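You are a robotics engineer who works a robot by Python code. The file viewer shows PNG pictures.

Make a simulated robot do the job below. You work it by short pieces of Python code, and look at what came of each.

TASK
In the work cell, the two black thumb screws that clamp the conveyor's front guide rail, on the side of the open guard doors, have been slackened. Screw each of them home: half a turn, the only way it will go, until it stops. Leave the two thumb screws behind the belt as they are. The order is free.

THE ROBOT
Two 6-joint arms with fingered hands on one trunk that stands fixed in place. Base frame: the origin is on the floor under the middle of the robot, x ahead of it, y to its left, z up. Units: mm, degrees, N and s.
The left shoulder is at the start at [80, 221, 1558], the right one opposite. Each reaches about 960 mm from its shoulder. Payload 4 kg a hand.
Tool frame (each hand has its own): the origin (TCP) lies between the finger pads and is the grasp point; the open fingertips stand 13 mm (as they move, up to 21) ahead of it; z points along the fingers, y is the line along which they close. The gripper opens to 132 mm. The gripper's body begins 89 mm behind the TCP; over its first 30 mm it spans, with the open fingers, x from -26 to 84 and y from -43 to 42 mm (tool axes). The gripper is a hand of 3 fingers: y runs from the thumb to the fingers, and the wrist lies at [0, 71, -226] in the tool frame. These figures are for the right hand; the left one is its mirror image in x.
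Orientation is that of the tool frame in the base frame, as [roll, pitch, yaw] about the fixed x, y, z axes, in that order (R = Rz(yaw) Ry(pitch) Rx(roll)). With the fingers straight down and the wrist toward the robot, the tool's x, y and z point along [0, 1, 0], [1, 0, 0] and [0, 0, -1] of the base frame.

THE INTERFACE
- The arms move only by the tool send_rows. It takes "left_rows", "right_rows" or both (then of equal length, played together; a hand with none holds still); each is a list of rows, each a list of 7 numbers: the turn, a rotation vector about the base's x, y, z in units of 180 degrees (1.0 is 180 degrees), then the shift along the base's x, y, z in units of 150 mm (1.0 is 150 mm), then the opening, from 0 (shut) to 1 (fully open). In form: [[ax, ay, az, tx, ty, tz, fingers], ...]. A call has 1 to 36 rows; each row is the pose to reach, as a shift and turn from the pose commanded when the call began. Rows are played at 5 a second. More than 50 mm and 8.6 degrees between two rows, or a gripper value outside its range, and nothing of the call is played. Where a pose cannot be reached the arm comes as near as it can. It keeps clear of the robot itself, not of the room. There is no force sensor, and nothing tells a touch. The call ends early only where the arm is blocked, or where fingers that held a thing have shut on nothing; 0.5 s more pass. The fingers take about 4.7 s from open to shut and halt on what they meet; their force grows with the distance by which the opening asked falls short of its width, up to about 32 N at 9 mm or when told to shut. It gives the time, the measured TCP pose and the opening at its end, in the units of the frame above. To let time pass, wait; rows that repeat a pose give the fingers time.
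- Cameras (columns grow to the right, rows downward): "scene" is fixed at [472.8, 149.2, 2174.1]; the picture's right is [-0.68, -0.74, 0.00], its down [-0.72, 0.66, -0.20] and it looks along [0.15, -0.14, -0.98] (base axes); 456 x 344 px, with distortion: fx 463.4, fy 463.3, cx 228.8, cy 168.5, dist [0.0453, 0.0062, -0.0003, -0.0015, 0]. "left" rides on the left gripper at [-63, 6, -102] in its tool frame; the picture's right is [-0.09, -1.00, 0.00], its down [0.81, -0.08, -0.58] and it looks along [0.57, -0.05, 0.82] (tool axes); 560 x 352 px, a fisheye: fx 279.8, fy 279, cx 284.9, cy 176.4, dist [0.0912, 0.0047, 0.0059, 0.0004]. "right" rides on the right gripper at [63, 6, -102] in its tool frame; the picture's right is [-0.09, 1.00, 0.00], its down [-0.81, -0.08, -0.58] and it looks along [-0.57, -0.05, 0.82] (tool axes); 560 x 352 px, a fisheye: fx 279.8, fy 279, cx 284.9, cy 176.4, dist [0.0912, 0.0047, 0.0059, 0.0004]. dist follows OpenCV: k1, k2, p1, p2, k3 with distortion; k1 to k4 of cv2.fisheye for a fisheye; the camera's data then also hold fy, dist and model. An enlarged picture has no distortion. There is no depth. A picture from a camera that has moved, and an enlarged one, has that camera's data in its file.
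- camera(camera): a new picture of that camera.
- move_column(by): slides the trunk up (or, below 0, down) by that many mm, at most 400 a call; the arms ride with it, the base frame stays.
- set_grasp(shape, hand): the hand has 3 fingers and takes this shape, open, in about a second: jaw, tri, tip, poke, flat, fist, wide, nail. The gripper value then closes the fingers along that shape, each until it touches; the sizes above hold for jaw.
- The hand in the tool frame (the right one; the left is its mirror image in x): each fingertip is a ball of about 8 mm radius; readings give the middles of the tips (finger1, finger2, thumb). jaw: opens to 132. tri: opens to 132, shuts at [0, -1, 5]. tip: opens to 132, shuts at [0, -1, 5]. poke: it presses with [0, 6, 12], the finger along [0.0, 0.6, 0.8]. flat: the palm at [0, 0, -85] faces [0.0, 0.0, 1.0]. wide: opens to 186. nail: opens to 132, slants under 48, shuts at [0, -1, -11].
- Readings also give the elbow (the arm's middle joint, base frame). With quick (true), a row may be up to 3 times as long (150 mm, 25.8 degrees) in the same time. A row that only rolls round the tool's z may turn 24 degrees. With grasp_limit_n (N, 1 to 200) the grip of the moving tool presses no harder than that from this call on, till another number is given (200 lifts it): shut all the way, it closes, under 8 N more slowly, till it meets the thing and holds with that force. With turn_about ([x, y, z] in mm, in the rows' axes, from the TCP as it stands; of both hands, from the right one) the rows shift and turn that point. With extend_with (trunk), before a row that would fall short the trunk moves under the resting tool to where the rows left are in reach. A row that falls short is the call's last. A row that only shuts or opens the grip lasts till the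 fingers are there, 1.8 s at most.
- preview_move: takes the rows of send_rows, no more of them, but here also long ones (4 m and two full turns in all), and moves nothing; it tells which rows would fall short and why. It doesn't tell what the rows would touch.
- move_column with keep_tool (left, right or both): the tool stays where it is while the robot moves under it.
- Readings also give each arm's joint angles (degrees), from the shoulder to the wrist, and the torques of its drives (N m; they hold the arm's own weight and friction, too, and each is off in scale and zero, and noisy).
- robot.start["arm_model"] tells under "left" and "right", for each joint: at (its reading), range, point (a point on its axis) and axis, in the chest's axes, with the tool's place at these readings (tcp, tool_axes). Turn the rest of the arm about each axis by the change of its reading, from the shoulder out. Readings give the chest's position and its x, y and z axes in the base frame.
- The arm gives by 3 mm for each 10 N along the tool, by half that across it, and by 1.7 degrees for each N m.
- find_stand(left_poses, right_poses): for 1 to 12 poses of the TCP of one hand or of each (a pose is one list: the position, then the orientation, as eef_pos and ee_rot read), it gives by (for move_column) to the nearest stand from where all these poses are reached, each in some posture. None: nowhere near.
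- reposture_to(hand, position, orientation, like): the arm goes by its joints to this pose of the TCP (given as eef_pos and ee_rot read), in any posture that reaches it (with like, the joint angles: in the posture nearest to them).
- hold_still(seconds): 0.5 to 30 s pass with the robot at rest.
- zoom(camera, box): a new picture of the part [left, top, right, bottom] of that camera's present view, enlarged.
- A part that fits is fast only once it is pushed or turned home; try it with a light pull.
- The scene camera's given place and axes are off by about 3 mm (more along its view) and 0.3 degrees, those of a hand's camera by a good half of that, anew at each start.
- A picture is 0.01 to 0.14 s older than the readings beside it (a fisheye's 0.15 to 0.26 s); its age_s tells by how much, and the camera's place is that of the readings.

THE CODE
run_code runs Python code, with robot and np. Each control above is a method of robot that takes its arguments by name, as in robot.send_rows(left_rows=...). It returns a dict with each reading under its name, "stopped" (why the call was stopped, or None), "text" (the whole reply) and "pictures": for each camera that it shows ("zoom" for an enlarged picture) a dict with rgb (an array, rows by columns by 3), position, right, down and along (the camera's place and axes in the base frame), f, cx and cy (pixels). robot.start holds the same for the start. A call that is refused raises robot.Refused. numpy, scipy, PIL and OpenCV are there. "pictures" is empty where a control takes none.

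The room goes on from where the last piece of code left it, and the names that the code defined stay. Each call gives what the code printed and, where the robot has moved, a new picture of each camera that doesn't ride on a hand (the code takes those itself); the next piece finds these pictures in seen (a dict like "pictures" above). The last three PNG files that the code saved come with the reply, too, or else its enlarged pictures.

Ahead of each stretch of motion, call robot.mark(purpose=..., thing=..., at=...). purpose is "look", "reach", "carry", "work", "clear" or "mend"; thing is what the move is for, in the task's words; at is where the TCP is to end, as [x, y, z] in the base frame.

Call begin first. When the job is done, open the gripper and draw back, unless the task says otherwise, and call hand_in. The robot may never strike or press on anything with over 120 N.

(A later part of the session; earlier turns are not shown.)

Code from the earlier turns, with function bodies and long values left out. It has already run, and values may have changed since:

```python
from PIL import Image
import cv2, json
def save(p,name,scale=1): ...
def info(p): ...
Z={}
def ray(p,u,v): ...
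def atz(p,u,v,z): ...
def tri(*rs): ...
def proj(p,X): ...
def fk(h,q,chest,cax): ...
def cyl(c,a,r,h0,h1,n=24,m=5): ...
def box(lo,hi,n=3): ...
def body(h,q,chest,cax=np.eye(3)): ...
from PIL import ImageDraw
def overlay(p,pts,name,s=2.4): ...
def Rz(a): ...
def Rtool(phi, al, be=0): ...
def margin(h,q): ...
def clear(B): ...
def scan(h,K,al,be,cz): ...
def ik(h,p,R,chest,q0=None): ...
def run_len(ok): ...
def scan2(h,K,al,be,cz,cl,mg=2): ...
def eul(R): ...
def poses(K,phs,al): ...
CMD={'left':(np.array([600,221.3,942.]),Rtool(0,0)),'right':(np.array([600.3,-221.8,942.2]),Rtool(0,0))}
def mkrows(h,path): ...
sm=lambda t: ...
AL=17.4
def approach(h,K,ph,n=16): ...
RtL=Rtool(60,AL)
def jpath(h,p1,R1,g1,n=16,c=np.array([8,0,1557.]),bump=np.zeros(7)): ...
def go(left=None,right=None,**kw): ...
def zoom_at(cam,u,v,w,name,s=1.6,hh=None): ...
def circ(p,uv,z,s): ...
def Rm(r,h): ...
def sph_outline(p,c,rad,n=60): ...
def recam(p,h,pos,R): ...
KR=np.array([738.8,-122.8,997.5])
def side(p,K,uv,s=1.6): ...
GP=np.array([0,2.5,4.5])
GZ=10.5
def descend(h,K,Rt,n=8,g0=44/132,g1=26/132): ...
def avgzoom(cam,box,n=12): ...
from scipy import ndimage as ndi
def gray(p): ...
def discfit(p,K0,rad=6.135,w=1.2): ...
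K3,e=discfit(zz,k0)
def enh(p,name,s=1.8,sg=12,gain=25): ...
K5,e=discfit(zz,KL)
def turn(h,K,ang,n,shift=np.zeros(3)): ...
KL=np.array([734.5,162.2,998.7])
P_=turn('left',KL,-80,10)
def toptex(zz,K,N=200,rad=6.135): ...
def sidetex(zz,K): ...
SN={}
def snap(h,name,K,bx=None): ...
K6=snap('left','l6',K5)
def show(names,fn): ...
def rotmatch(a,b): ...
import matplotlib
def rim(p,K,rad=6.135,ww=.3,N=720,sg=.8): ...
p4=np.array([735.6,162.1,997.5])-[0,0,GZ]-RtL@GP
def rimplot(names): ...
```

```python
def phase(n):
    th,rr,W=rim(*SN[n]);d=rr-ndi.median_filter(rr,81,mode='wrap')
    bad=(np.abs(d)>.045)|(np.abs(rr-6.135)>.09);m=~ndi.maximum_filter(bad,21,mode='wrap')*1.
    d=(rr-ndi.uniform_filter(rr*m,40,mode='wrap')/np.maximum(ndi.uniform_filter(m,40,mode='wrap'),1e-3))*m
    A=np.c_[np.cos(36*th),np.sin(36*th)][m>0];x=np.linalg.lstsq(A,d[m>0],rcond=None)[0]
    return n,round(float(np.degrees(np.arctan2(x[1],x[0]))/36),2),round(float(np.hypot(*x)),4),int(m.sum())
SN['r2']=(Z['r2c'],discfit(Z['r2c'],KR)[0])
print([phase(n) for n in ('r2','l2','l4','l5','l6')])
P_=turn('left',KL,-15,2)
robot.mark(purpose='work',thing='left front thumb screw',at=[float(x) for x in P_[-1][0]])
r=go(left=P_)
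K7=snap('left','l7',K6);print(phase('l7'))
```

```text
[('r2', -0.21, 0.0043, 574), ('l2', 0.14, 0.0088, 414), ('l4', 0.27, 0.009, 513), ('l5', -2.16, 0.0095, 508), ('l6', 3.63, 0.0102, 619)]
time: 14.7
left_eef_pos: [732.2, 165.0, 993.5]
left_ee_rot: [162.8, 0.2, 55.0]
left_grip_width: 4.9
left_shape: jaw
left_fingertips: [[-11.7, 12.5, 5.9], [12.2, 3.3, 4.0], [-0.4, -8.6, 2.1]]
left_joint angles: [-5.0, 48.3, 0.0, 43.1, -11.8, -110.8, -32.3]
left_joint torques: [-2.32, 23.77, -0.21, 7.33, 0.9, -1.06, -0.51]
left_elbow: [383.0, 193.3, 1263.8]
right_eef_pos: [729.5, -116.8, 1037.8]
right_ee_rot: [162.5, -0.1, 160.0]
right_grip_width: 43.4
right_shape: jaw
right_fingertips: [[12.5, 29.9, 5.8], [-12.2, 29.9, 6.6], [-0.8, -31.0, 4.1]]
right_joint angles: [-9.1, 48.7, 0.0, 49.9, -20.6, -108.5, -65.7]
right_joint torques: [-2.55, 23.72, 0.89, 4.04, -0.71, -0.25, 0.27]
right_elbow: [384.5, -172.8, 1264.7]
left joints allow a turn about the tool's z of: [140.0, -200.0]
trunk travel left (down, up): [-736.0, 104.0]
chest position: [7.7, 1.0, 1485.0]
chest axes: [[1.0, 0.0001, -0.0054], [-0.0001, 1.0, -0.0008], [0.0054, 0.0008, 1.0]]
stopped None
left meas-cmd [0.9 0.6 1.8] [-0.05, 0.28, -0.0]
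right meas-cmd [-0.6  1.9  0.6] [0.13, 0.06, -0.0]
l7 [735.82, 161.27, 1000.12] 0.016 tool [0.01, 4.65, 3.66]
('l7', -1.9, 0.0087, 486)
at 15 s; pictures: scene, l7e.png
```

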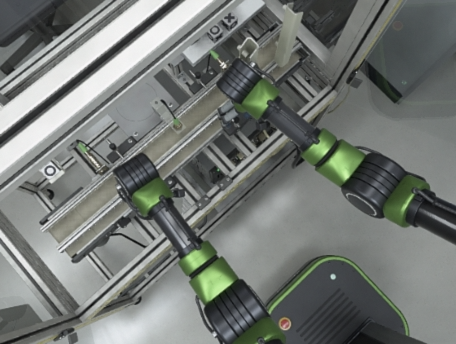

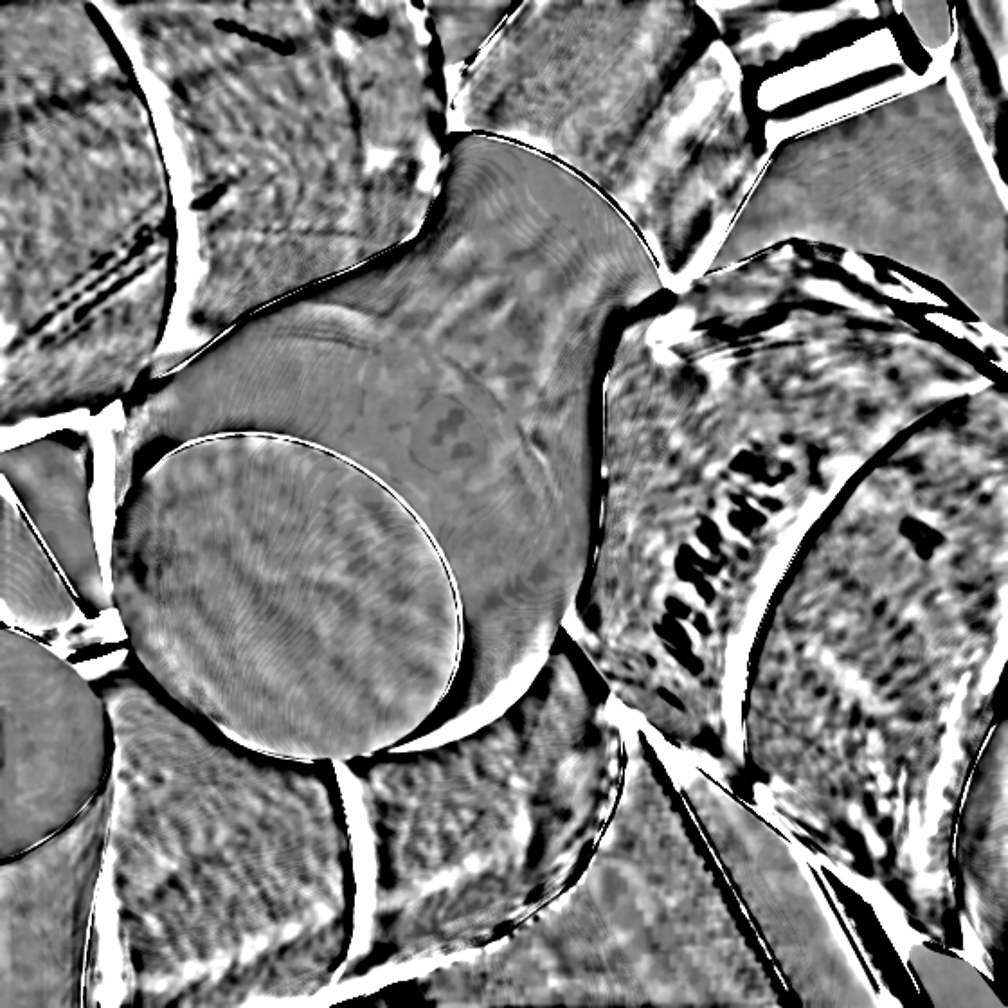

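```python
P_=turn('left',KL,-103,13)
c=np.array([8,0,1484.]);print(min(clear(body('left',ik('left',p,R,c),c)) for p,R,g in P_))
Br=np.concatenate(list(body('right',ik('right',*CMD['right'],c),c).values()))
from scipy.spatial import cKDTree
T=cKDTree(Br);print('hand-hand',min(T.query(np.concatenate(list(body('left',ik('left',p,R,c),c).values())))[0].min() for p,R,g in P_))
robot.mark(purpose='work',thing='left front thumb screw',at=[float(x) for x in P_[-1][0]])
r=go(left=P_)
def kguess(h,t): return CMD[h][0]+CMD[h][1]@np.array(t)+[0,0,GZ]
K8=snap('left','l8',kguess('left',[0,4.6,3.6]));print(phase('l8'))
zoom_at('left',285,165,150,'l8w')
```

```text
(97.7, 'fing', 'sensor')
hand-hand 182.34222131735189
time: 17.9
left_eef_pos: [739.4, 164.4, 994.3]
left_ee_rot: [163.1, 0.2, -47.7]
left_grip_width: 4.2
left_shape: jaw
left_fingertips: [[-11.7, 12.5, 5.9], [11.8, -0.1, 0.9], [0.7, -9.5, 3.0]]
left_joint angles: [-5.1, 50.2, 0.0, 39.8, -17.6, -74.6, -130.2]
left_joint torques: [2.04, 23.38, 0.14, 6.13, -0.53, -2.04, -0.87]
left_elbow: [391.0, 192.8, 1271.9]
right_eef_pos: [730.3, -117.9, 1036.4]
right_ee_rot: [162.4, 0.0, 159.9]
right_grip_width: 43.4
right_shape: jaw
right_fingertips: [[12.5, 29.9, 5.8], [-12.2, 29.9, 6.6], [-0.8, -31.0, 4.1]]
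right_joint angles: [-9.1, 48.5, 0.0, 50.2, -20.6, -108.7, -65.7]
right_joint torques: [-2.89, 23.69, 1.05, 4.02, -0.77, -0.21, 0.32]
right_elbow: [383.4, -171.2, 1263.6]
left joints allow a turn about the tool's z of: [30.0, -10.0]
trunk travel left (down, up): [-736.0, 104.0]
chest position: [9.7, -0.6, 1484.4]
chest axes: [[1.0, -0.0002, -0.0064], [0.0002, 1.0, 0.0004], [0.0064, -0.0004, 1.0]]
stopped None
left meas-cmd [ 2.  -0.4  2.6] [0.48, -0.24, 0.3]
right meas-cmd [ 0.2  0.8 -0.8] [0.19, -0.07, -0.1]
l8 [733.42, 161.24, 999.53] 0.026 tool [0.01, 4.3, 4.18]
('l8', -0.24, 0.0104, 307)
at 18 s; pictures: scene, l8e.png, l8w.png
```

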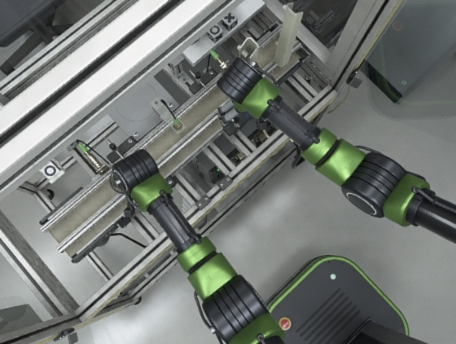

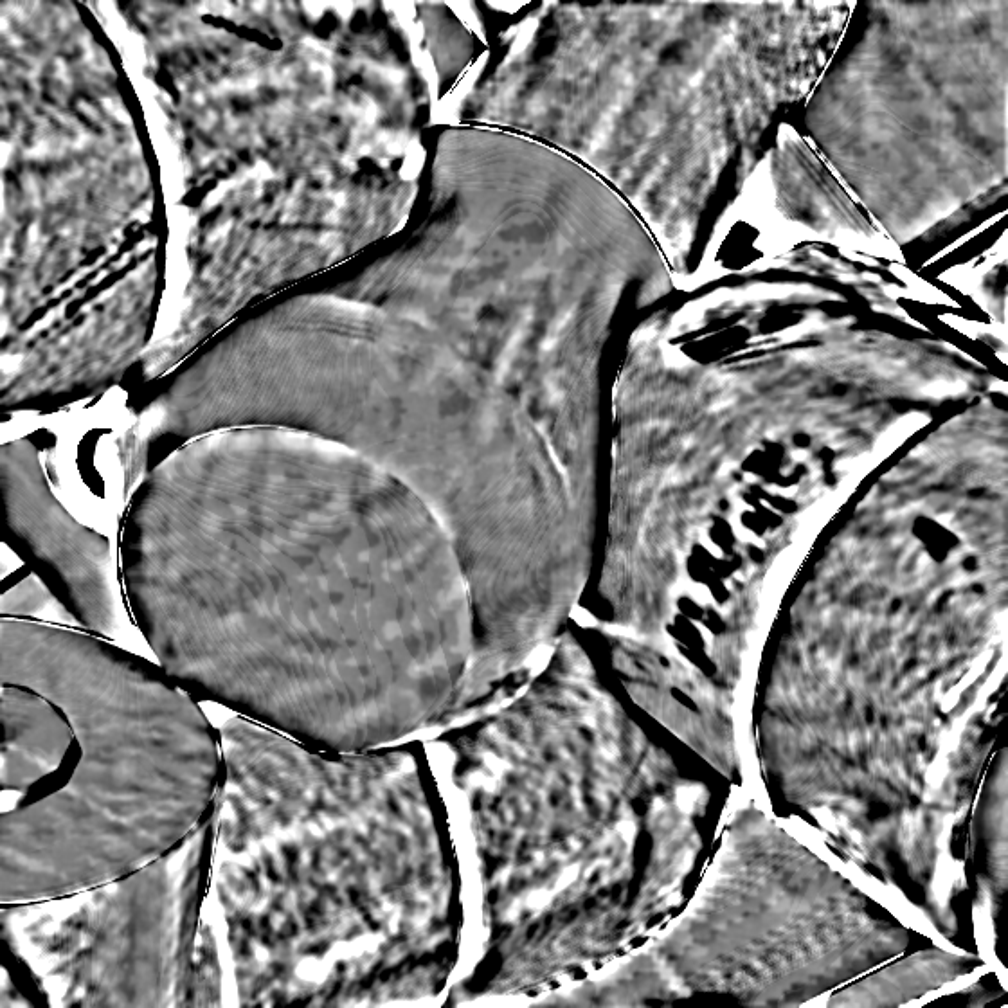

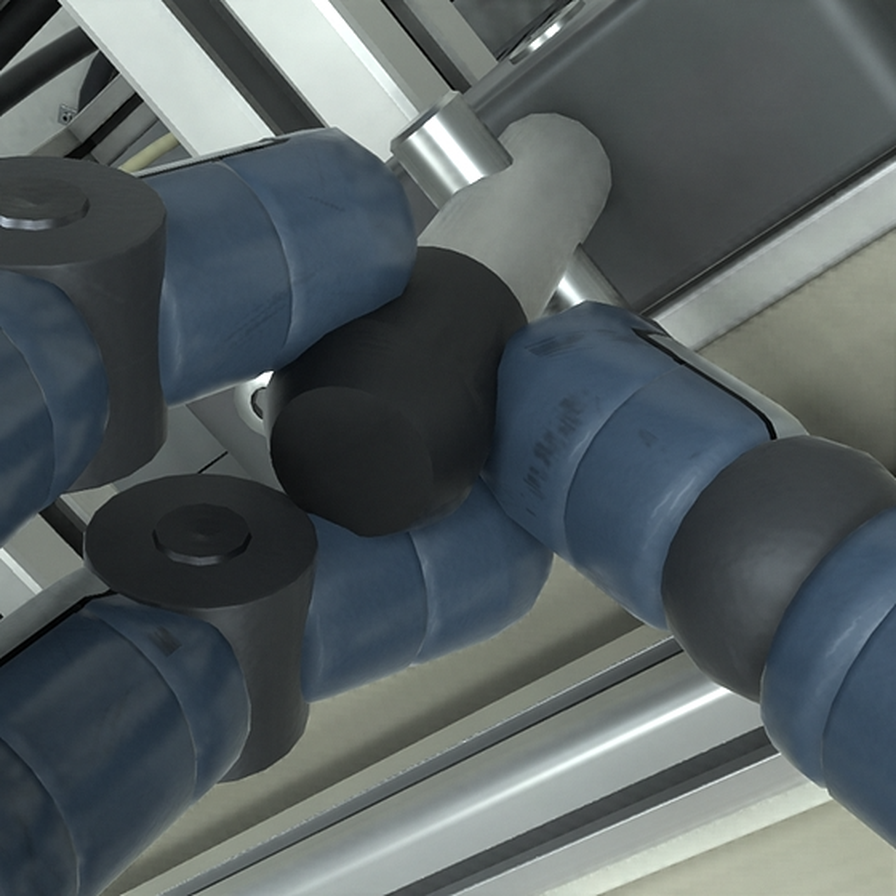

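```python
P_=turn('left',np.array([734.2,162,998.7]),-14,2)
robot.mark(purpose='work',thing='left front thumb screw',at=[float(x) for x in P_[-1][0]])
r=go(left=P_)
K9=snap('left','l9',kguess('left',[0,4.3,4.1]));print(phase('l9'))
zoom_at('left',285,165,150,'l9w');rimplot(('l7','l8','l9'))
```

```text
time: 18.9
left_eef_pos: [739.5, 162.7, 993.9]
left_ee_rot: [162.9, 0.2, -62.0]
left_grip_width: 3.4
left_shape: jaw
left_fingertips: [[-11.7, 12.5, 5.9], [12.2, -1.8, 0.5], [-0.1, -9.9, 2.4]]
left_joint angles: [-5.2, 50.2, 0.0, 39.7, -13.3, -70.7, -144.5]
left_joint torques: [2.41, 22.23, 0.53, 5.85, -0.45, -1.83, -0.69]
left_elbow: [391.7, 189.9, 1272.0]
right_eef_pos: [730.5, -117.9, 1036.6]
right_ee_rot: [162.4, 0.0, 159.9]
right_grip_width: 43.4
right_shape: jaw
right_fingertips: [[12.5, 29.9, 5.8], [-12.2, 29.9, 6.6], [-0.8, -31.0, 4.1]]
right_joint angles: [-9.0, 48.6, 0.0, 50.1, -20.6, -108.6, -65.8]
right_joint torques: [-2.71, 23.86, 1.04, 4.26, -0.82, -0.15, 0.29]
right_elbow: [383.0, -174.3, 1264.6]
left joints allow a turn about the tool's z of: [20.0, -20.0]
trunk travel left (down, up): [-736.0, 104.0]
chest position: [9.2, -0.2, 1484.4]
chest axes: [[1.0, 0.0, -0.0062], [0.0, 1.0, 0.0002], [0.0062, -0.0002, 1.0]]
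stopped None
left meas-cmd [ 1.5 -1.3  2.2] [0.32, -0.17, -0.0]
right meas-cmd [ 0.4  0.8 -0.6] [0.19, -0.07, -0.1]
l9 [733.47, 161.43, 999.24] 0.02 tool [0.12, 4.05, 4.39]
('l9', -0.62, 0.007, 405)
l7 [(36, 0.0089, -1.95), (11, 0.0087, -1.51), (13, 0.0078, -5.5), (12, 0.0069, -4.18)]
l8 [(19, 0.0151, 2.58), (10, 0.0139, 10.6), (15, 0.0108, 1.4), (11, 0.0083, 1.86)]
l9 [(19, 0.0092, 4.8), (12, 0.0084, 1.86), (13, 0.0077, 0.18), (22, 0.0074, -6.47)]
at 19 s; pictures: scene, l9e.png, l9w.png, rim.png
```

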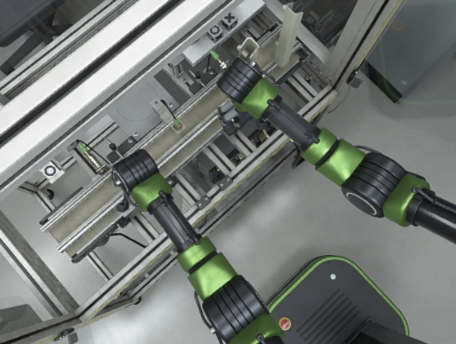

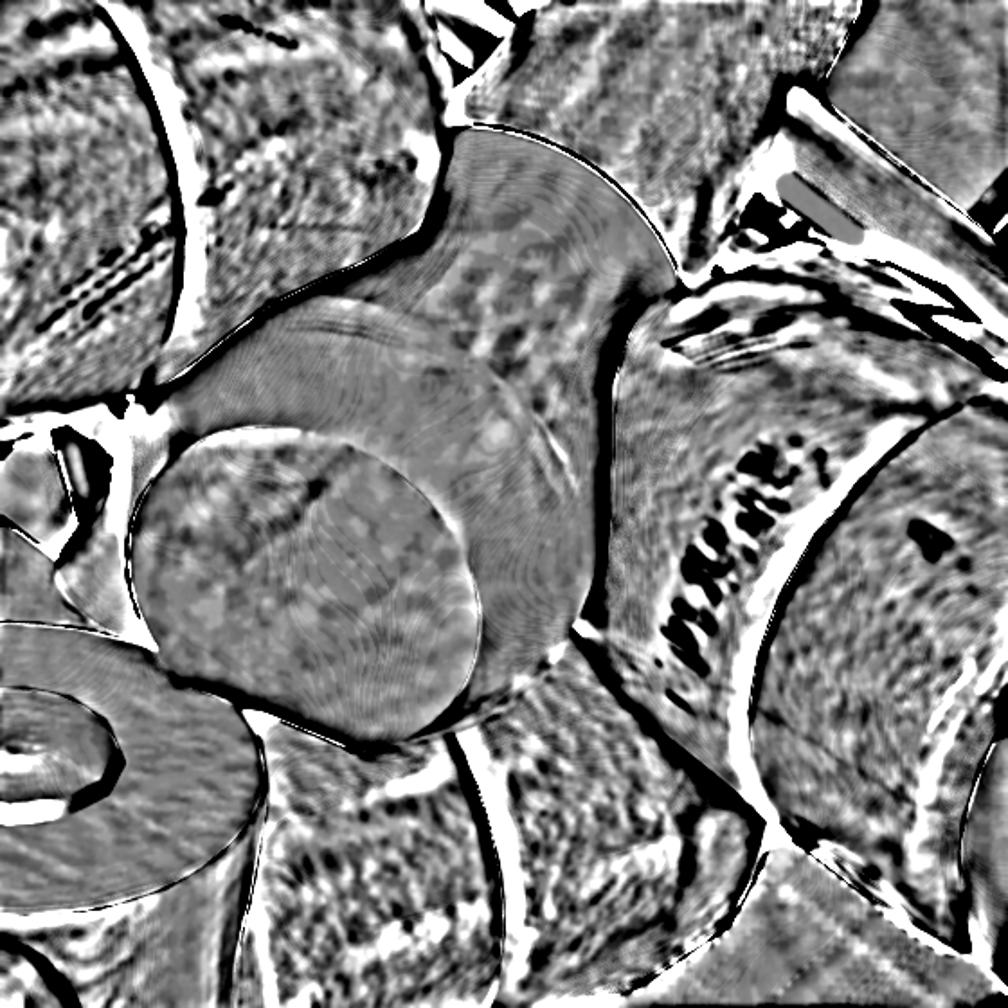

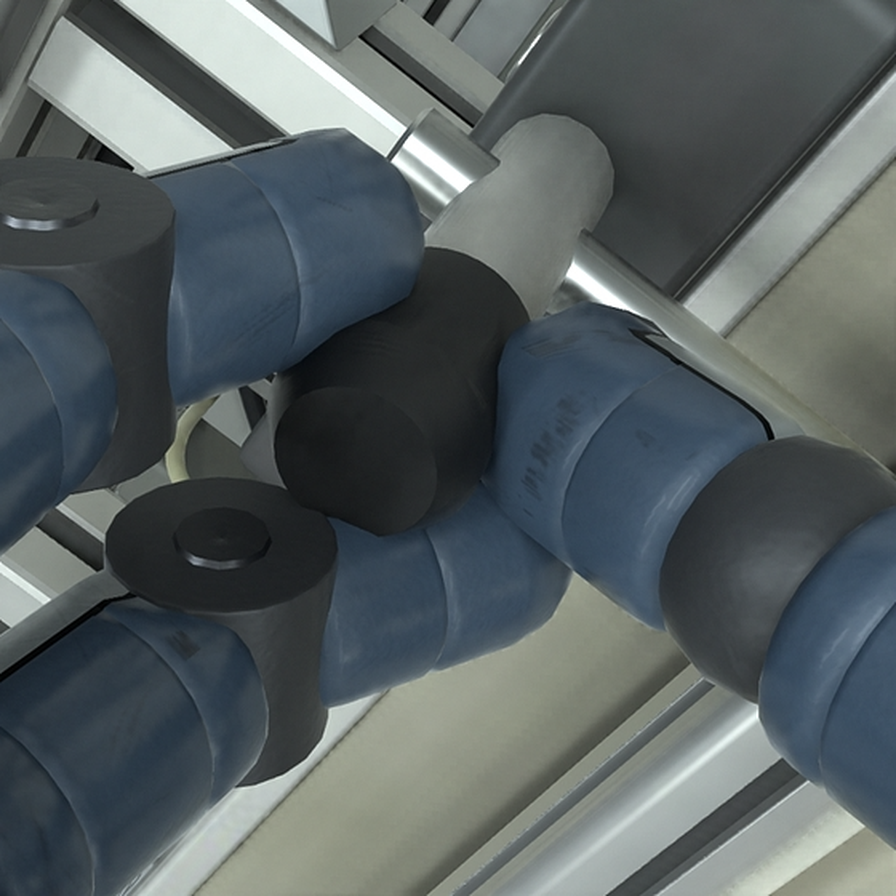

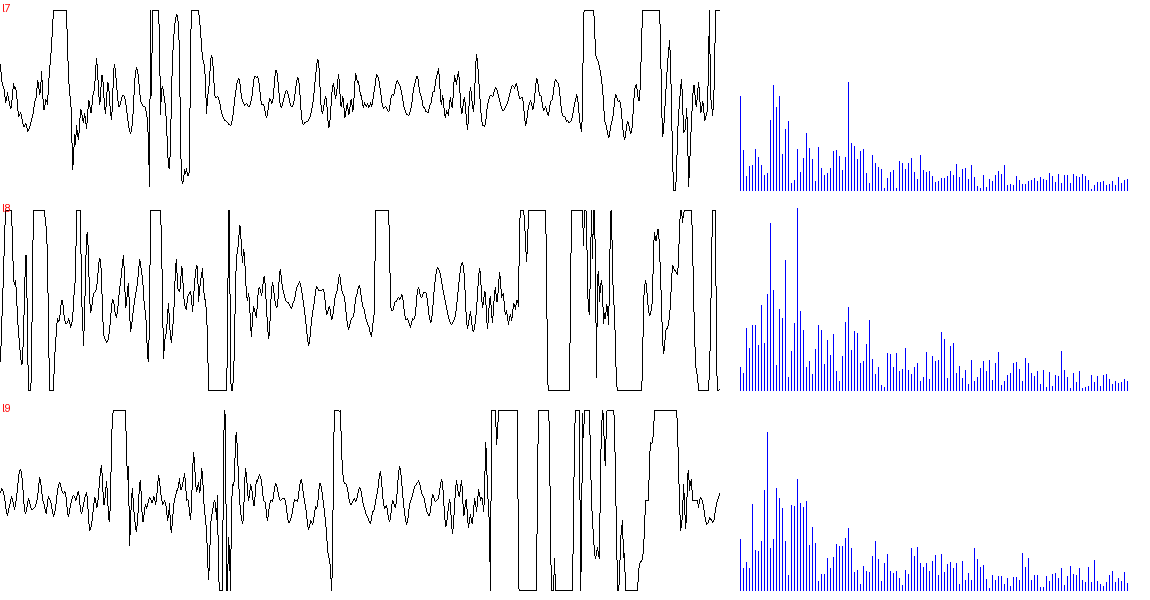

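```python
p,R=CMD['left']
robot.mark(purpose='clear',thing='left front thumb screw',at=[float(x) for x in p])
r=go(left=[(p,R,30/132)])
K10=snap('left','l10',kguess('left',[0,2.5,4.1]));print(phase('l10'))
zoom_at('left',285,165,150,'l10w');rimplot(('l9','l10'))
```

```text
time: 20.6
left_eef_pos: [737.8, 162.5, 995.5]
left_ee_rot: [162.7, -0.2, -61.9]
left_grip_width: 30.8
left_shape: jaw
left_fingertips: [[-12.1, 23.6, 6.4], [12.1, 23.7, 4.6], [-0.5, -24.6, 4.2]]
left_joint angles: [-5.1, 49.9, 0.0, 40.2, -12.8, -71.0, -144.8]
left_joint torques: [0.42, 23.84, 0.42, 6.95, -0.07, 0.06, 0.15]
left_elbow: [388.1, 191.9, 1275.4]
right_eef_pos: [727.5, -117.5, 1037.9]
right_ee_rot: [162.4, 0.1, 159.9]
right_grip_width: 43.4
right_shape: jaw
right_fingertips: [[12.5, 29.9, 5.8], [-12.2, 29.9, 6.6], [-0.8, -31.0, 4.1]]
right_joint angles: [-9.0, 48.8, 0.0, 49.5, -20.5, -108.4, -65.6]
right_joint torques: [-2.76, 23.27, 1.12, 4.28, -0.77, -0.26, 0.3]
right_elbow: [379.7, -172.2, 1267.5]
left joints allow a turn about the tool's z of: [20.0, -20.0]
trunk travel left (down, up): [-736.0, 104.0]
chest position: [6.5, -0.4, 1483.9]
chest axes: [[1.0, 0.0, -0.0041], [0.0, 1.0, 0.0], [0.0041, 0.0, 1.0]]
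stopped None
left meas-cmd [-0.2 -1.5  3.8] [-0.13, -0.18, 0.1]
right meas-cmd [-2.6  1.2  0.7] [0.15, -0.16, -0.1]
l10 [736.38, 160.43, 998.26] 0.017 tool [2.37, 1.75, 4.7]
('l10', 0.31, 0.0074, 543)
l9 [(19, 0.0092, 4.8), (12, 0.0084, 1.86), (13, 0.0077, 0.18), (22, 0.0074, -6.47)]
l10 [(36, 0.0081, 0.32), (14, 0.0079, -10.73), (12, 0.0066, -13.2), (22, 0.0051, 0.26)]
at 21 s; pictures: scene, l10e.png, l10w.png, rim.png
```

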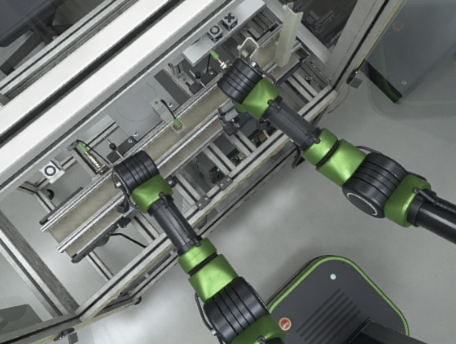

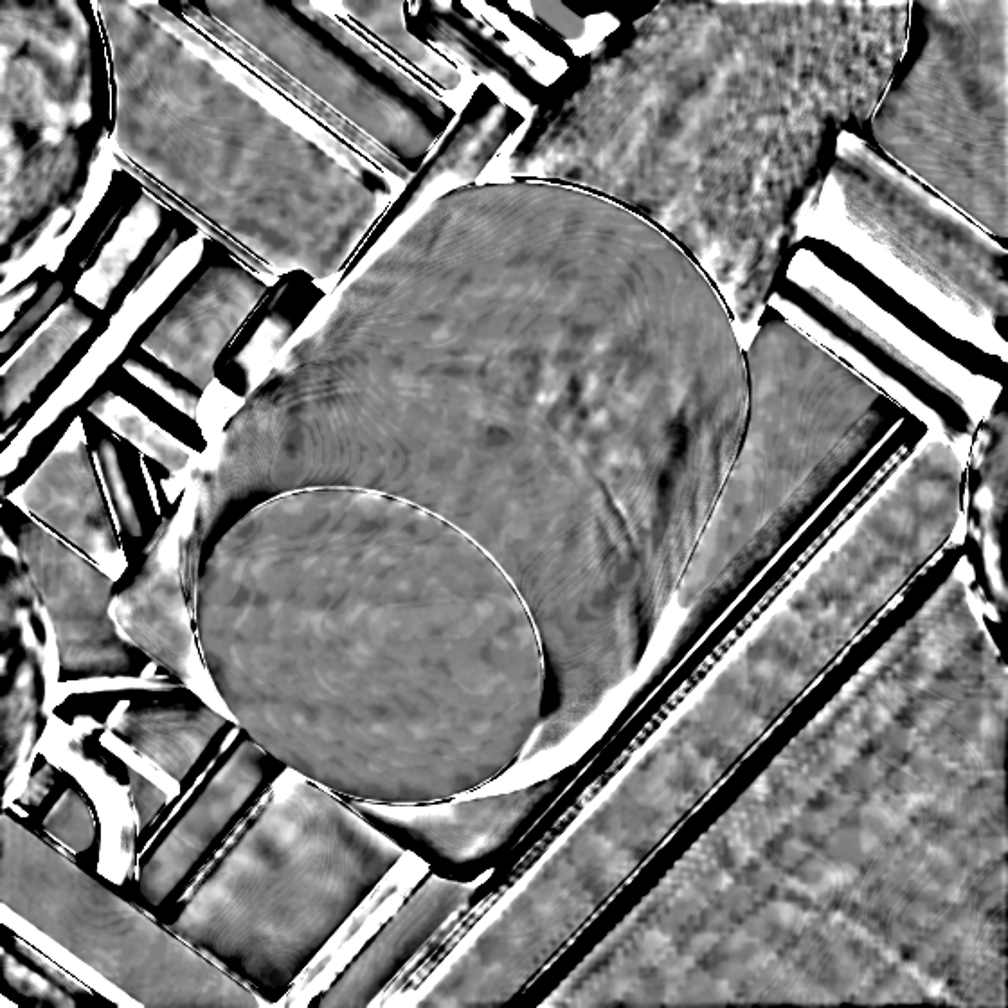

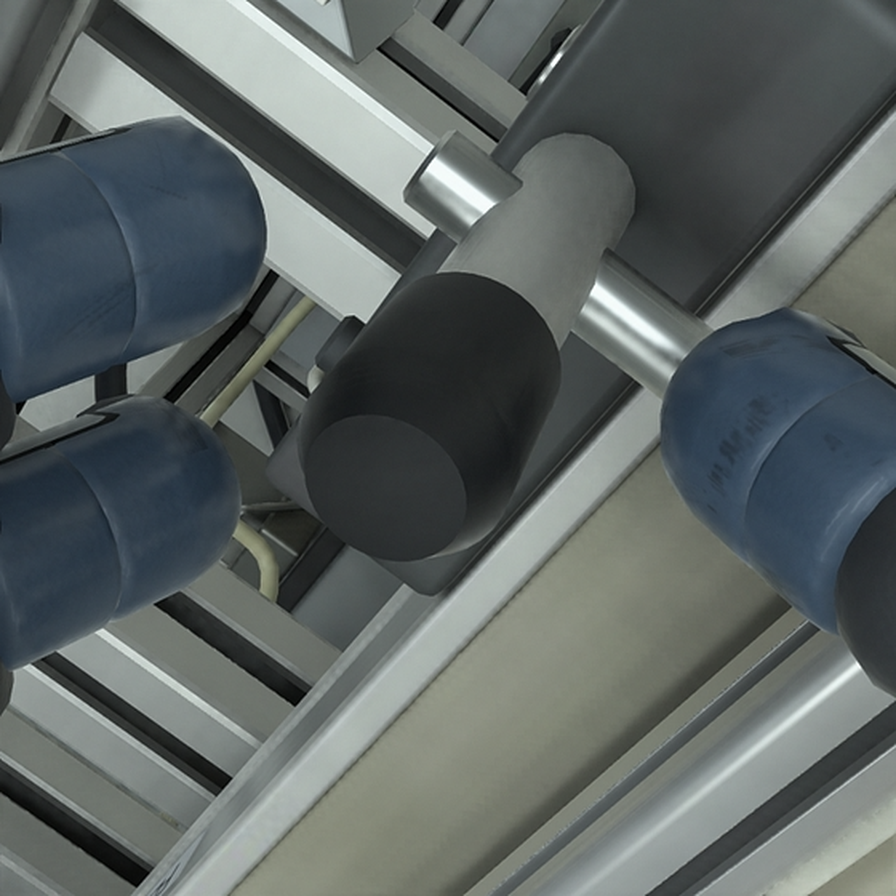

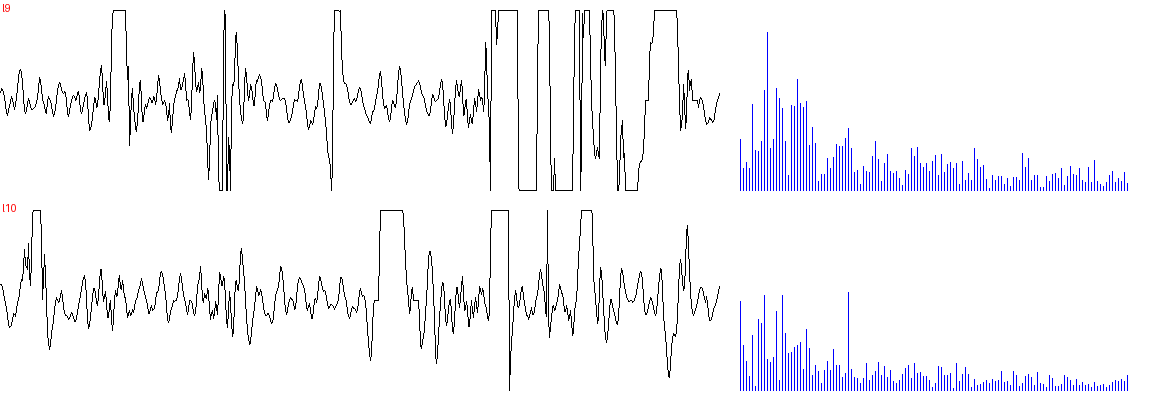

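```python
KR=SN['r2'][1].copy()+[-.6,0,.5];c=np.array([8,0,1484.])
for ph in (78,75,72,70,60,0,-60,-100,-120,-125,-130,-133,-136):
    Rt=Rtool(ph,AL);q=ik('right',KR-[0,0,GZ]-Rt@GP,Rt,c);print(ph,q[3:],clear(body('right',q,c)))
RtR=Rtool(72,AL)
n=12
PR=descend('right',KR,RtR,n=n)
def retreat(h,p1,n,g0,g1,up=70,dphi=0):
    p0,R0_=CMD[h];c1=p0+[0,0,up*.6];c2=p0+[0,0,up]+.25*(p1-p0)*[1,1,0];out=[]
    for t in np.linspace(0,1,n+1)[1:]:
        s=sm(t);out.append(((1-s)**3*p0+3*s*(1-s)**2*c1+3*s*s*(1-s)*c2+s**3*p1,Rz(dphi*s)@R0_,g0+(g1-g0)*t))
    return out
PL=retreat('left',np.array([600,215,1060.]),n,30/132,90/132)
pv=robot.preview_move(left_rows=mkrows('left',PL),right_rows=mkrows('right',PR))['text'];print(pv)
cl=min(clear(body('right',ik('right',p,R,c),c)) for p,R,g in PR);print(cl)
if pv.startswith('every') and cl[0]>9:
    robot.mark(purpose='reach',thing='right front thumb screw',at=[float(x) for x in PR[-1][0]])
    r=go(PL,PR)
    KR3=snap('right','r3',KR);print(phase('r3'))
    zoom_at('right',285,165,150,'r3w')
```

```text
78 [ 32.6 -21.2 -93.7 -69.7] (7.6, 'body', 'post')
75 [ 32.7 -20.8 -94.9 -66.9] (10.2, 'body', 'post')
72 [ 32.9 -20.3 -96.  -64.1] (11.3, 'wrist', 'post')
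70 [ 33.  -19.9 -96.7 -62.3] (11.5, 'wrist', 'post')
60 [  33.4  -17.9 -100.2  -52.8] (12.7, 'wrist', 'post')
0 [  34.5    3.5 -109.1    9. ] (18.8, 'cable', 'post')
-60 [ 32.7  21.1 -94.2  68.8] (17.7, 'wrist', 'post')
-100 [ 30.5  21.8 -78.1 105.5] (16.9, 'wrist', 'post')
-120 [ 29.4  18.5 -70.7 124.7] (17.9, 'wrist', 'post')
-125 [ 29.2  17.3 -69.  129.7] (18.4, 'wrist', 'post')
-130 [ 28.9  15.9 -67.5 134.7] (13.4, 'cam', 'stand')
-133 [ 28.8  15.  -66.6 137.8] (9.5, 'cam', 'stand')
-136 [ 28.7  14.1 -65.8 140.9] (5.7, 'cam', 'stand')
every row is in reach
left fingertips at the last pose, as now bent (base frame): [[572.0, 214.0, 1064.0], [583.0, 192.0, 1065.0], [618.0, 225.0, 1051.0]]
right fingertips at the last pose, as now bent (base frame): [[733.0, -93.0, 996.0], [756.0, -100.0, 996.0], [727.0, -152.0, 979.0]]
(11.2, 'wrist', 'post')
time: 24.3
left_eef_pos: [597.7, 215.6, 1062.0]
left_ee_rot: [162.4, 0.0, -62.0]
left_grip_width: 89.5
left_shape: jaw
left_fingertips: [[-12.4, 51.7, 5.3], [12.0, 53.4, 4.8], [1.1, -53.6, 3.4]]
left_joint angles: [-0.5, 26.1, 0.0, 93.9, -10.7, -99.7, -155.1]
left_joint torques: [-0.09, 18.11, 0.39, 6.59, -0.13, 0.32, 0.17]
left_elbow: [276.5, 217.5, 1164.7]
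right_eef_pos: [734.9, -123.9, 994.2]
right_ee_rot: [162.7, -0.2, 161.9]
right_grip_width: 26.6
right_shape: jaw
right_fingertips: [[11.9, 21.2, 4.8], [-11.8, 21.2, 5.0], [0.6, -23.5, 3.8]]
right_joint angles: [-8.4, 51.8, 0.0, 36.3, -20.4, -98.0, -64.6]
right_joint torques: [-2.45, 24.16, 0.87, 3.65, -0.75, -0.26, 0.3]
right_elbow: [393.9, -172.4, 1280.8]
left joints allow a turn about the tool's z of: [20.0, -40.0]
right joints allow a turn about the tool's z of: [10.0, -100.0]
trunk travel left (down, up): [-736.0, 104.0]
chest position: [5.3, -0.3, 1483.3]
chest axes: [[1.0, 0.0, -0.0036], [0.0, 1.0, -0.0002], [0.0036, 0.0002, 1.0]]
stopped None
left meas-cmd [-2.3  0.6  2. ] [-0.09, 0.18, 0.0]
right meas-cmd [-1.9  2.5  2.7] [-0.03, 0.22, -0.1]
r3 [737.79, -123.54, 998.84] 0.02 tool [-0.04, 1.95, 3.88]
('r3', 0.2, 0.0084, 441)
at 24 s; pictures: scene, r3e.png, r3w.png
```

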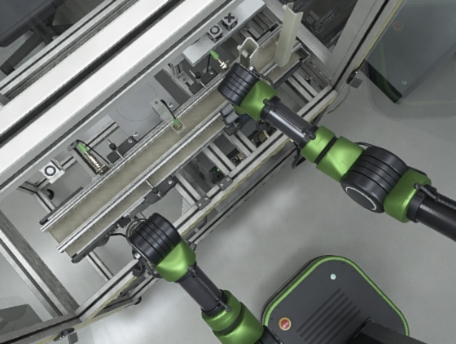

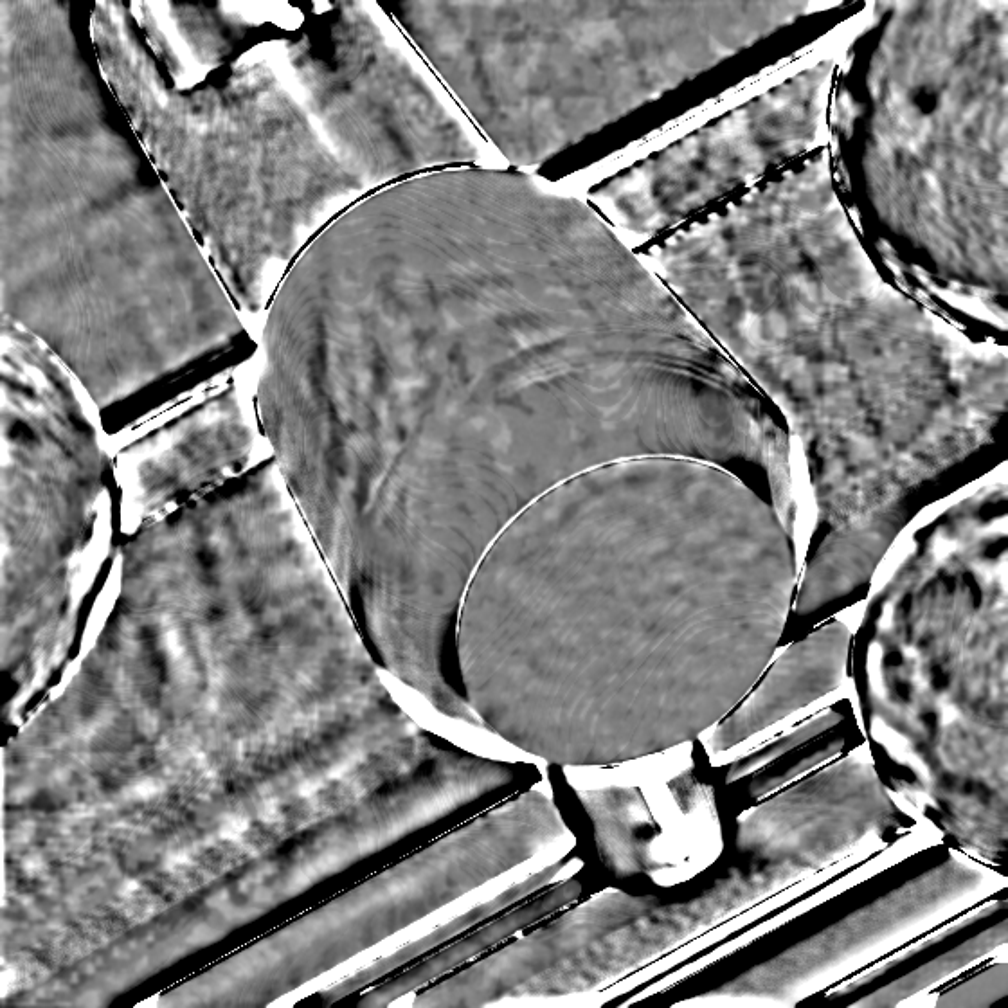

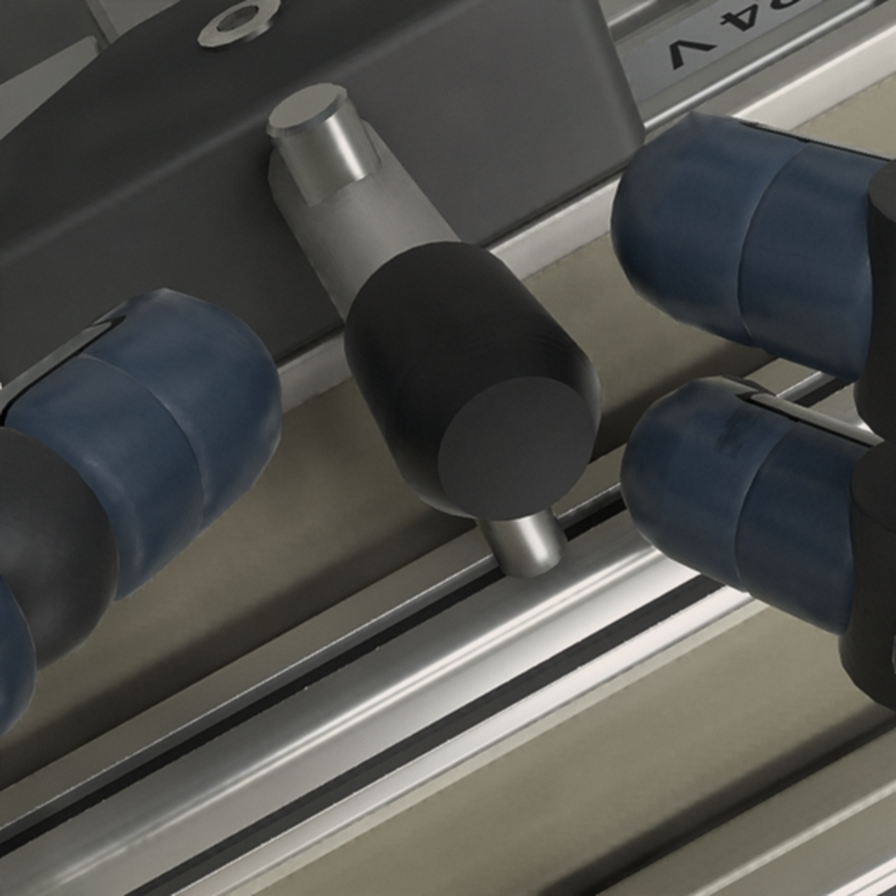

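```python
KR=KR3.copy();p1=KR-[0,0,GZ]-RtR@GP
robot.mark(purpose='reach',thing='right front thumb screw',at=[float(x) for x in p1])
r=go(right=[(p1,RtR,20/132),(p1,RtR,0)],grasp_limit_n=20)
K4=snap('right','r4',kguess('right',[0,3.2,3.5]));print(phase('r4'))
if 2<r['right_grip_width']<15 and np.linalg.norm(K4-KR)<3.5:
    P_=turn('right',KR,-95,12)
    robot.mark(purpose='work',thing='right front thumb screw',at=[float(x) for x in P_[-1][0]])
    r=go(right=P_)
    K5r=snap('right','r5',kguess('right',[0,4.3,3.7]));print(phase('r5'))
zoom_at('right',285,165,150,'r5w')
z=robot.zoom(camera='scene',box=[195,30,305,140])['pictures']['zoom'];save(z,'s.png',2.4)
```

```text
time: 26.4
left_eef_pos: [598.1, 215.1, 1061.9]
left_ee_rot: [162.4, 0.0, -62.0]
left_grip_width: 89.5
left_shape: jaw
left_fingertips: [[-12.4, 51.7, 5.3], [12.0, 53.4, 4.8], [1.1, -53.6, 3.4]]
left_joint angles: [-0.5, 26.1, 0.0, 93.9, -10.7, -99.7, -155.1]
left_joint torques: [0.43, 17.44, -0.17, 7.02, -0.05, 0.25, 0.17]
left_elbow: [276.5, 217.5, 1164.7]
right_eef_pos: [735.6, -126.5, 991.8]
right_ee_rot: [162.9, -0.3, 161.9]
right_grip_width: 6.3
right_shape: jaw
right_fingertips: [[11.8, 10.2, 6.1], [-11.5, -1.9, 0.2], [-0.1, -11.5, 2.5]]
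right_joint angles: [-8.3, 51.9, 0.0, 35.9, -20.4, -97.8, -64.5]
right_joint torques: [-3.23, 27.72, 0.74, 5.14, -0.49, 0.1, 0.37]
right_elbow: [395.2, -171.8, 1283.2]
right joints allow a turn about the tool's z of: [10.0, -100.0]
trunk travel left (down, up): [-736.0, 104.0]
chest position: [5.6, -0.7, 1483.3]
chest axes: [[1.0, -0.0002, -0.0039], [0.0002, 1.0, 0.0], [0.0039, 0.0, 1.0]]
stopped None
left meas-cmd [-1.9  0.1  1.9] [-0.09, 0.18, 0.0]
right meas-cmd [-1.   0.6 -0.1] [-0.19, 0.38, -0.1]
r4 [737.99, -122.5, 1001.31] 0.019 tool [0.13, 4.24, 2.46]
('r4', 0.15, 0.0075, 330)
time: 29.8
left_eef_pos: [598.9, 215.6, 1064.2]
left_ee_rot: [162.5, 0.0, -61.9]
left_grip_width: 89.5
left_shape: jaw
left_fingertips: [[-12.4, 51.7, 5.3], [12.0, 53.4, 4.8], [1.1, -53.6, 3.4]]
left_joint angles: [-0.5, 26.1, 0.0, 93.7, -10.7, -99.6, -155.1]
left_joint torques: [0.65, 17.57, 0.01, 6.52, -0.06, 0.22, 0.11]
left_elbow: [276.5, 217.5, 1164.7]
right_eef_pos: [731.5, -122.2, 992.7]
right_ee_rot: [162.8, 0.1, 66.8]
right_grip_width: 5.8
right_shape: jaw
right_fingertips: [[12.3, 10.7, 5.4], [-12.3, -1.5, 0.8], [-0.1, -11.5, 2.5]]
right_joint angles: [-8.7, 51.1, 0.0, 37.3, 12.4, -107.6, 33.7]
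right_joint torques: [-3.91, 28.69, 0.68, 6.65, 0.0, 1.19, -0.15]
right_elbow: [390.8, -172.3, 1280.1]
right joints allow a turn about the tool's z of: [140.0, -210.0]
trunk travel left (down, up): [-736.0, 104.0]
chest position: [4.2, -0.2, 1484.6]
chest axes: [[1.0, 0.0, -0.0028], [0.0, 1.0, 0.0003], [0.0028, -0.0003, 1.0]]
stopped None
left meas-cmd [-1.1  0.6  4.2] [-0.05, 0.09, 0.1]
right meas-cmd [-2.9 -0.1  0.8] [-0.01, 0.22, -0.2]
r5 [738.39, -123.65, 1001.09] 0.025 tool [0.13, 3.73, 2.53]
('r5', 0.91, 0.0083, 392)
at 30 s; pictures: scene, r5e.png, r5w.png, s.png
```

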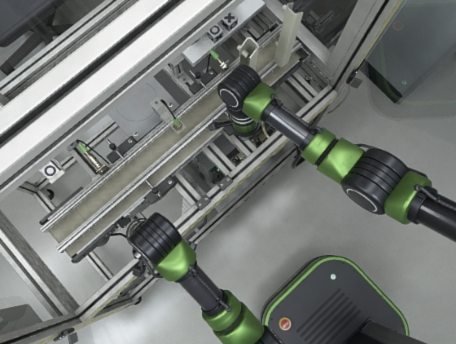

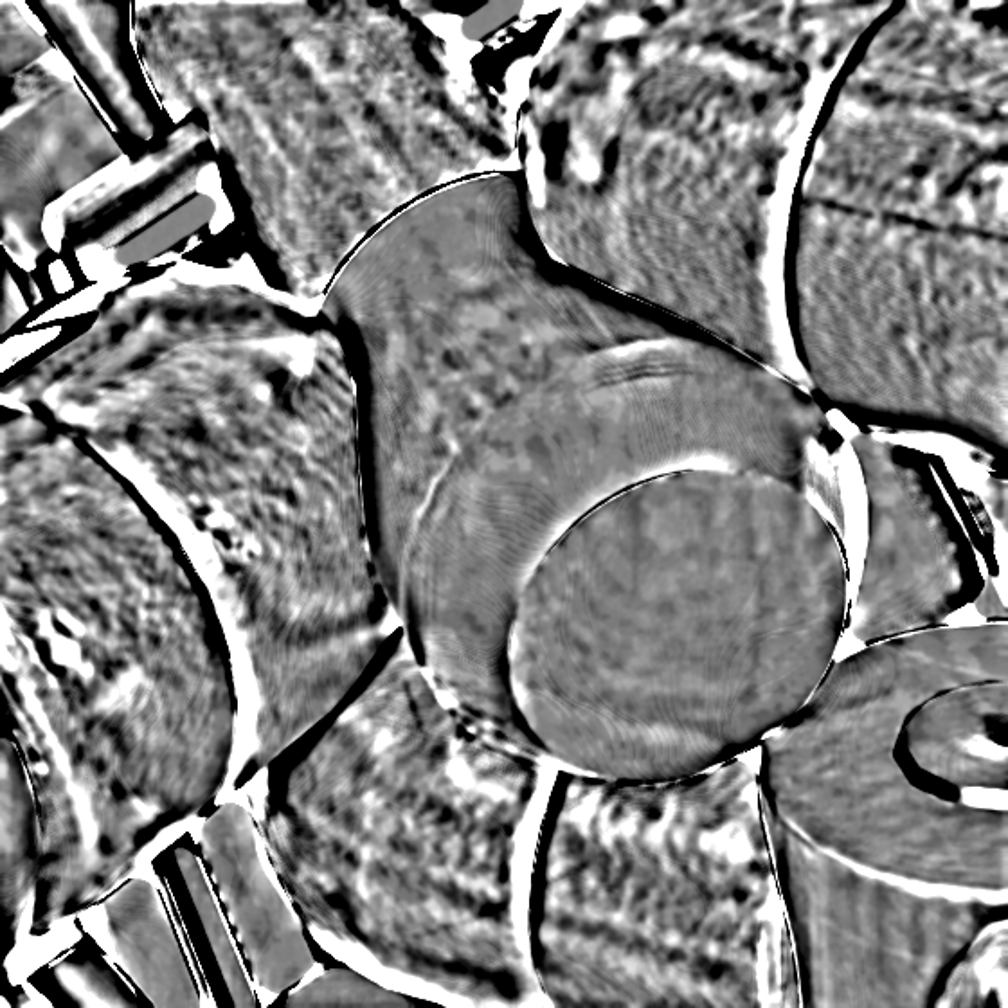

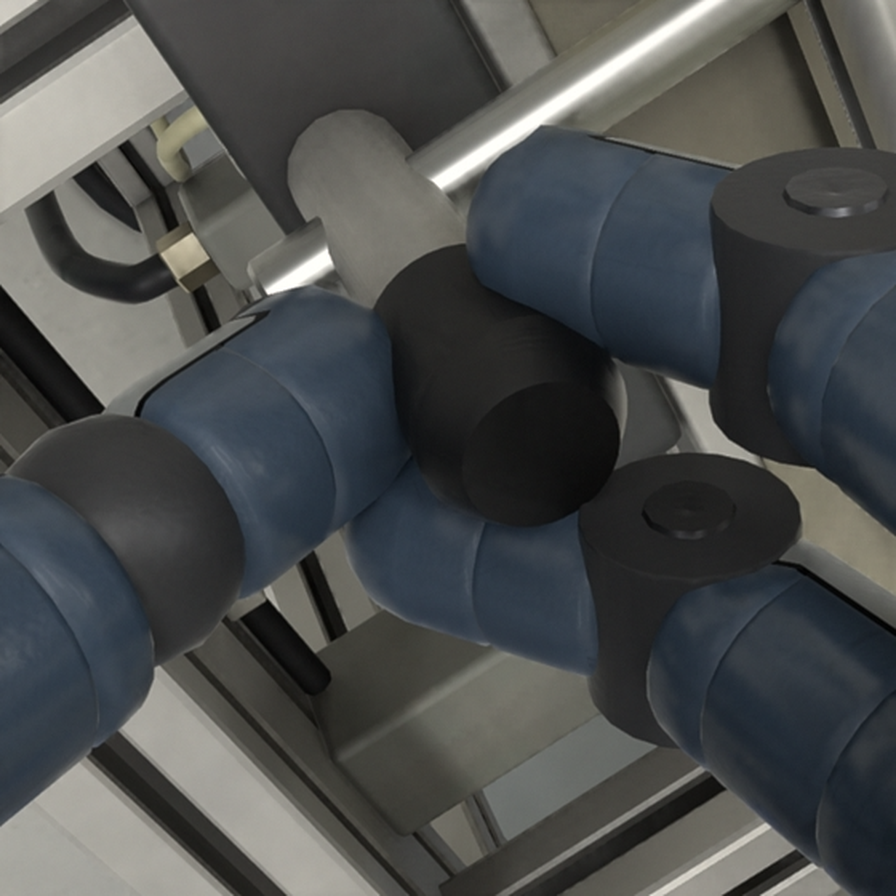

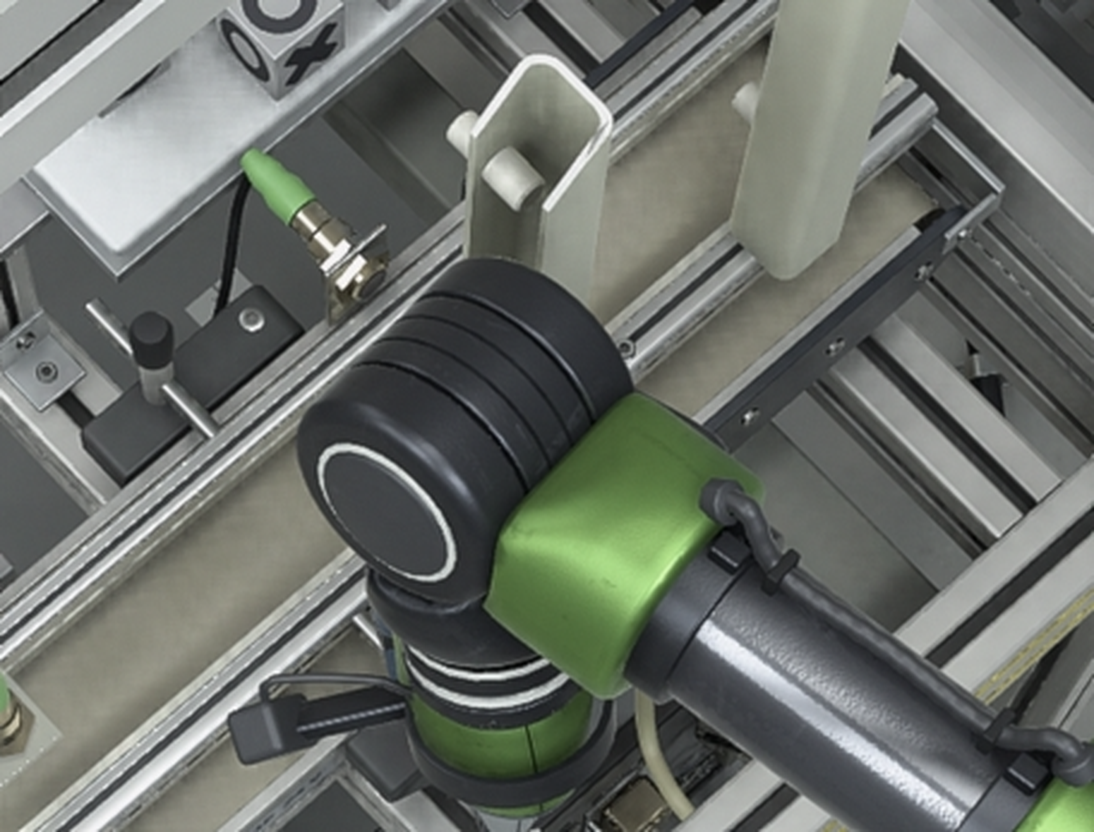

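```python
P_=turn('right',KR,-15,2)
robot.mark(purpose='work',thing='right front thumb screw',at=[float(x) for x in P_[-1][0]])
r=go(right=P_)
K6r=snap('right','r6',kguess('right',[0.1,3.7,2.5]));print(phase('r6'));rimplot(('r3','r4','r5','r6'))
```

```text
time: 30.8
left_eef_pos: [598.7, 215.7, 1064.2]
left_ee_rot: [162.5, 0.0, -62.0]
left_grip_width: 89.5
left_shape: jaw
left_fingertips: [[-12.4, 51.7, 5.3], [12.0, 53.4, 4.8], [1.1, -53.6, 3.4]]
left_joint angles: [-0.5, 26.1, 0.0, 93.7, -10.7, -99.6, -155.1]
left_joint torques: [-0.08, 18.24, -0.18, 6.49, -0.07, 0.31, 0.14]
left_elbow: [276.5, 217.5, 1164.7]
right_eef_pos: [731.2, -120.3, 991.6]
right_ee_rot: [163.1, 0.0, 51.8]
right_grip_width: 5.8
right_shape: jaw
right_fingertips: [[12.3, 10.7, 5.4], [-12.3, -1.5, 0.8], [-0.1, -11.5, 2.5]]
right_joint angles: [-8.6, 51.3, 0.0, 36.9, 17.1, -103.7, 48.5]
right_joint torques: [-3.12, 28.79, 0.75, 6.65, -0.16, 1.29, -0.16]
right_elbow: [394.4, -175.4, 1277.1]
right joints allow a turn about the tool's z of: [120.0, -20.0]
trunk travel left (down, up): [-736.0, 104.0]
chest position: [4.0, 0.1, 1484.6]
chest axes: [[1.0, 0.0, -0.0027], [0.0, 1.0, 0.0001], [0.0027, -0.0001, 1.0]]
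stopped None
left meas-cmd [-1.3  0.7  4.2] [-0.05, 0.09, 0.0]
right meas-cmd [-3.7  0.9 -0.3] [0.31, 0.39, -0.2]
r6 [738.35, -123.83, 1001.07] 0.023 tool [0.11, 3.75, 2.56]
('r6', -3.9, 0.0102, 419)
r3 [(11, 0.009, 8.42), (25, 0.0074, 0.31), (36, 0.0071, 0.16), (13, 0.007, -6.4)]
r4 [(19, 0.0094, -1.35), (20, 0.0085, 0.11), (22, 0.0076, 6.99), (12, 0.007, -10.2)]
r5 [(16, 0.0105, -6.69), (20, 0.0096, -0.39), (11, 0.0093, -5.3), (12, 0.008, 12.2)]
r6 [(14, 0.0095, -1.93), (17, 0.0074, 1.18), (36, 0.0068, -4.21), (16, 0.0048, 0.19)]
at 31 s; pictures: scene, r6e.png, rim.png
```

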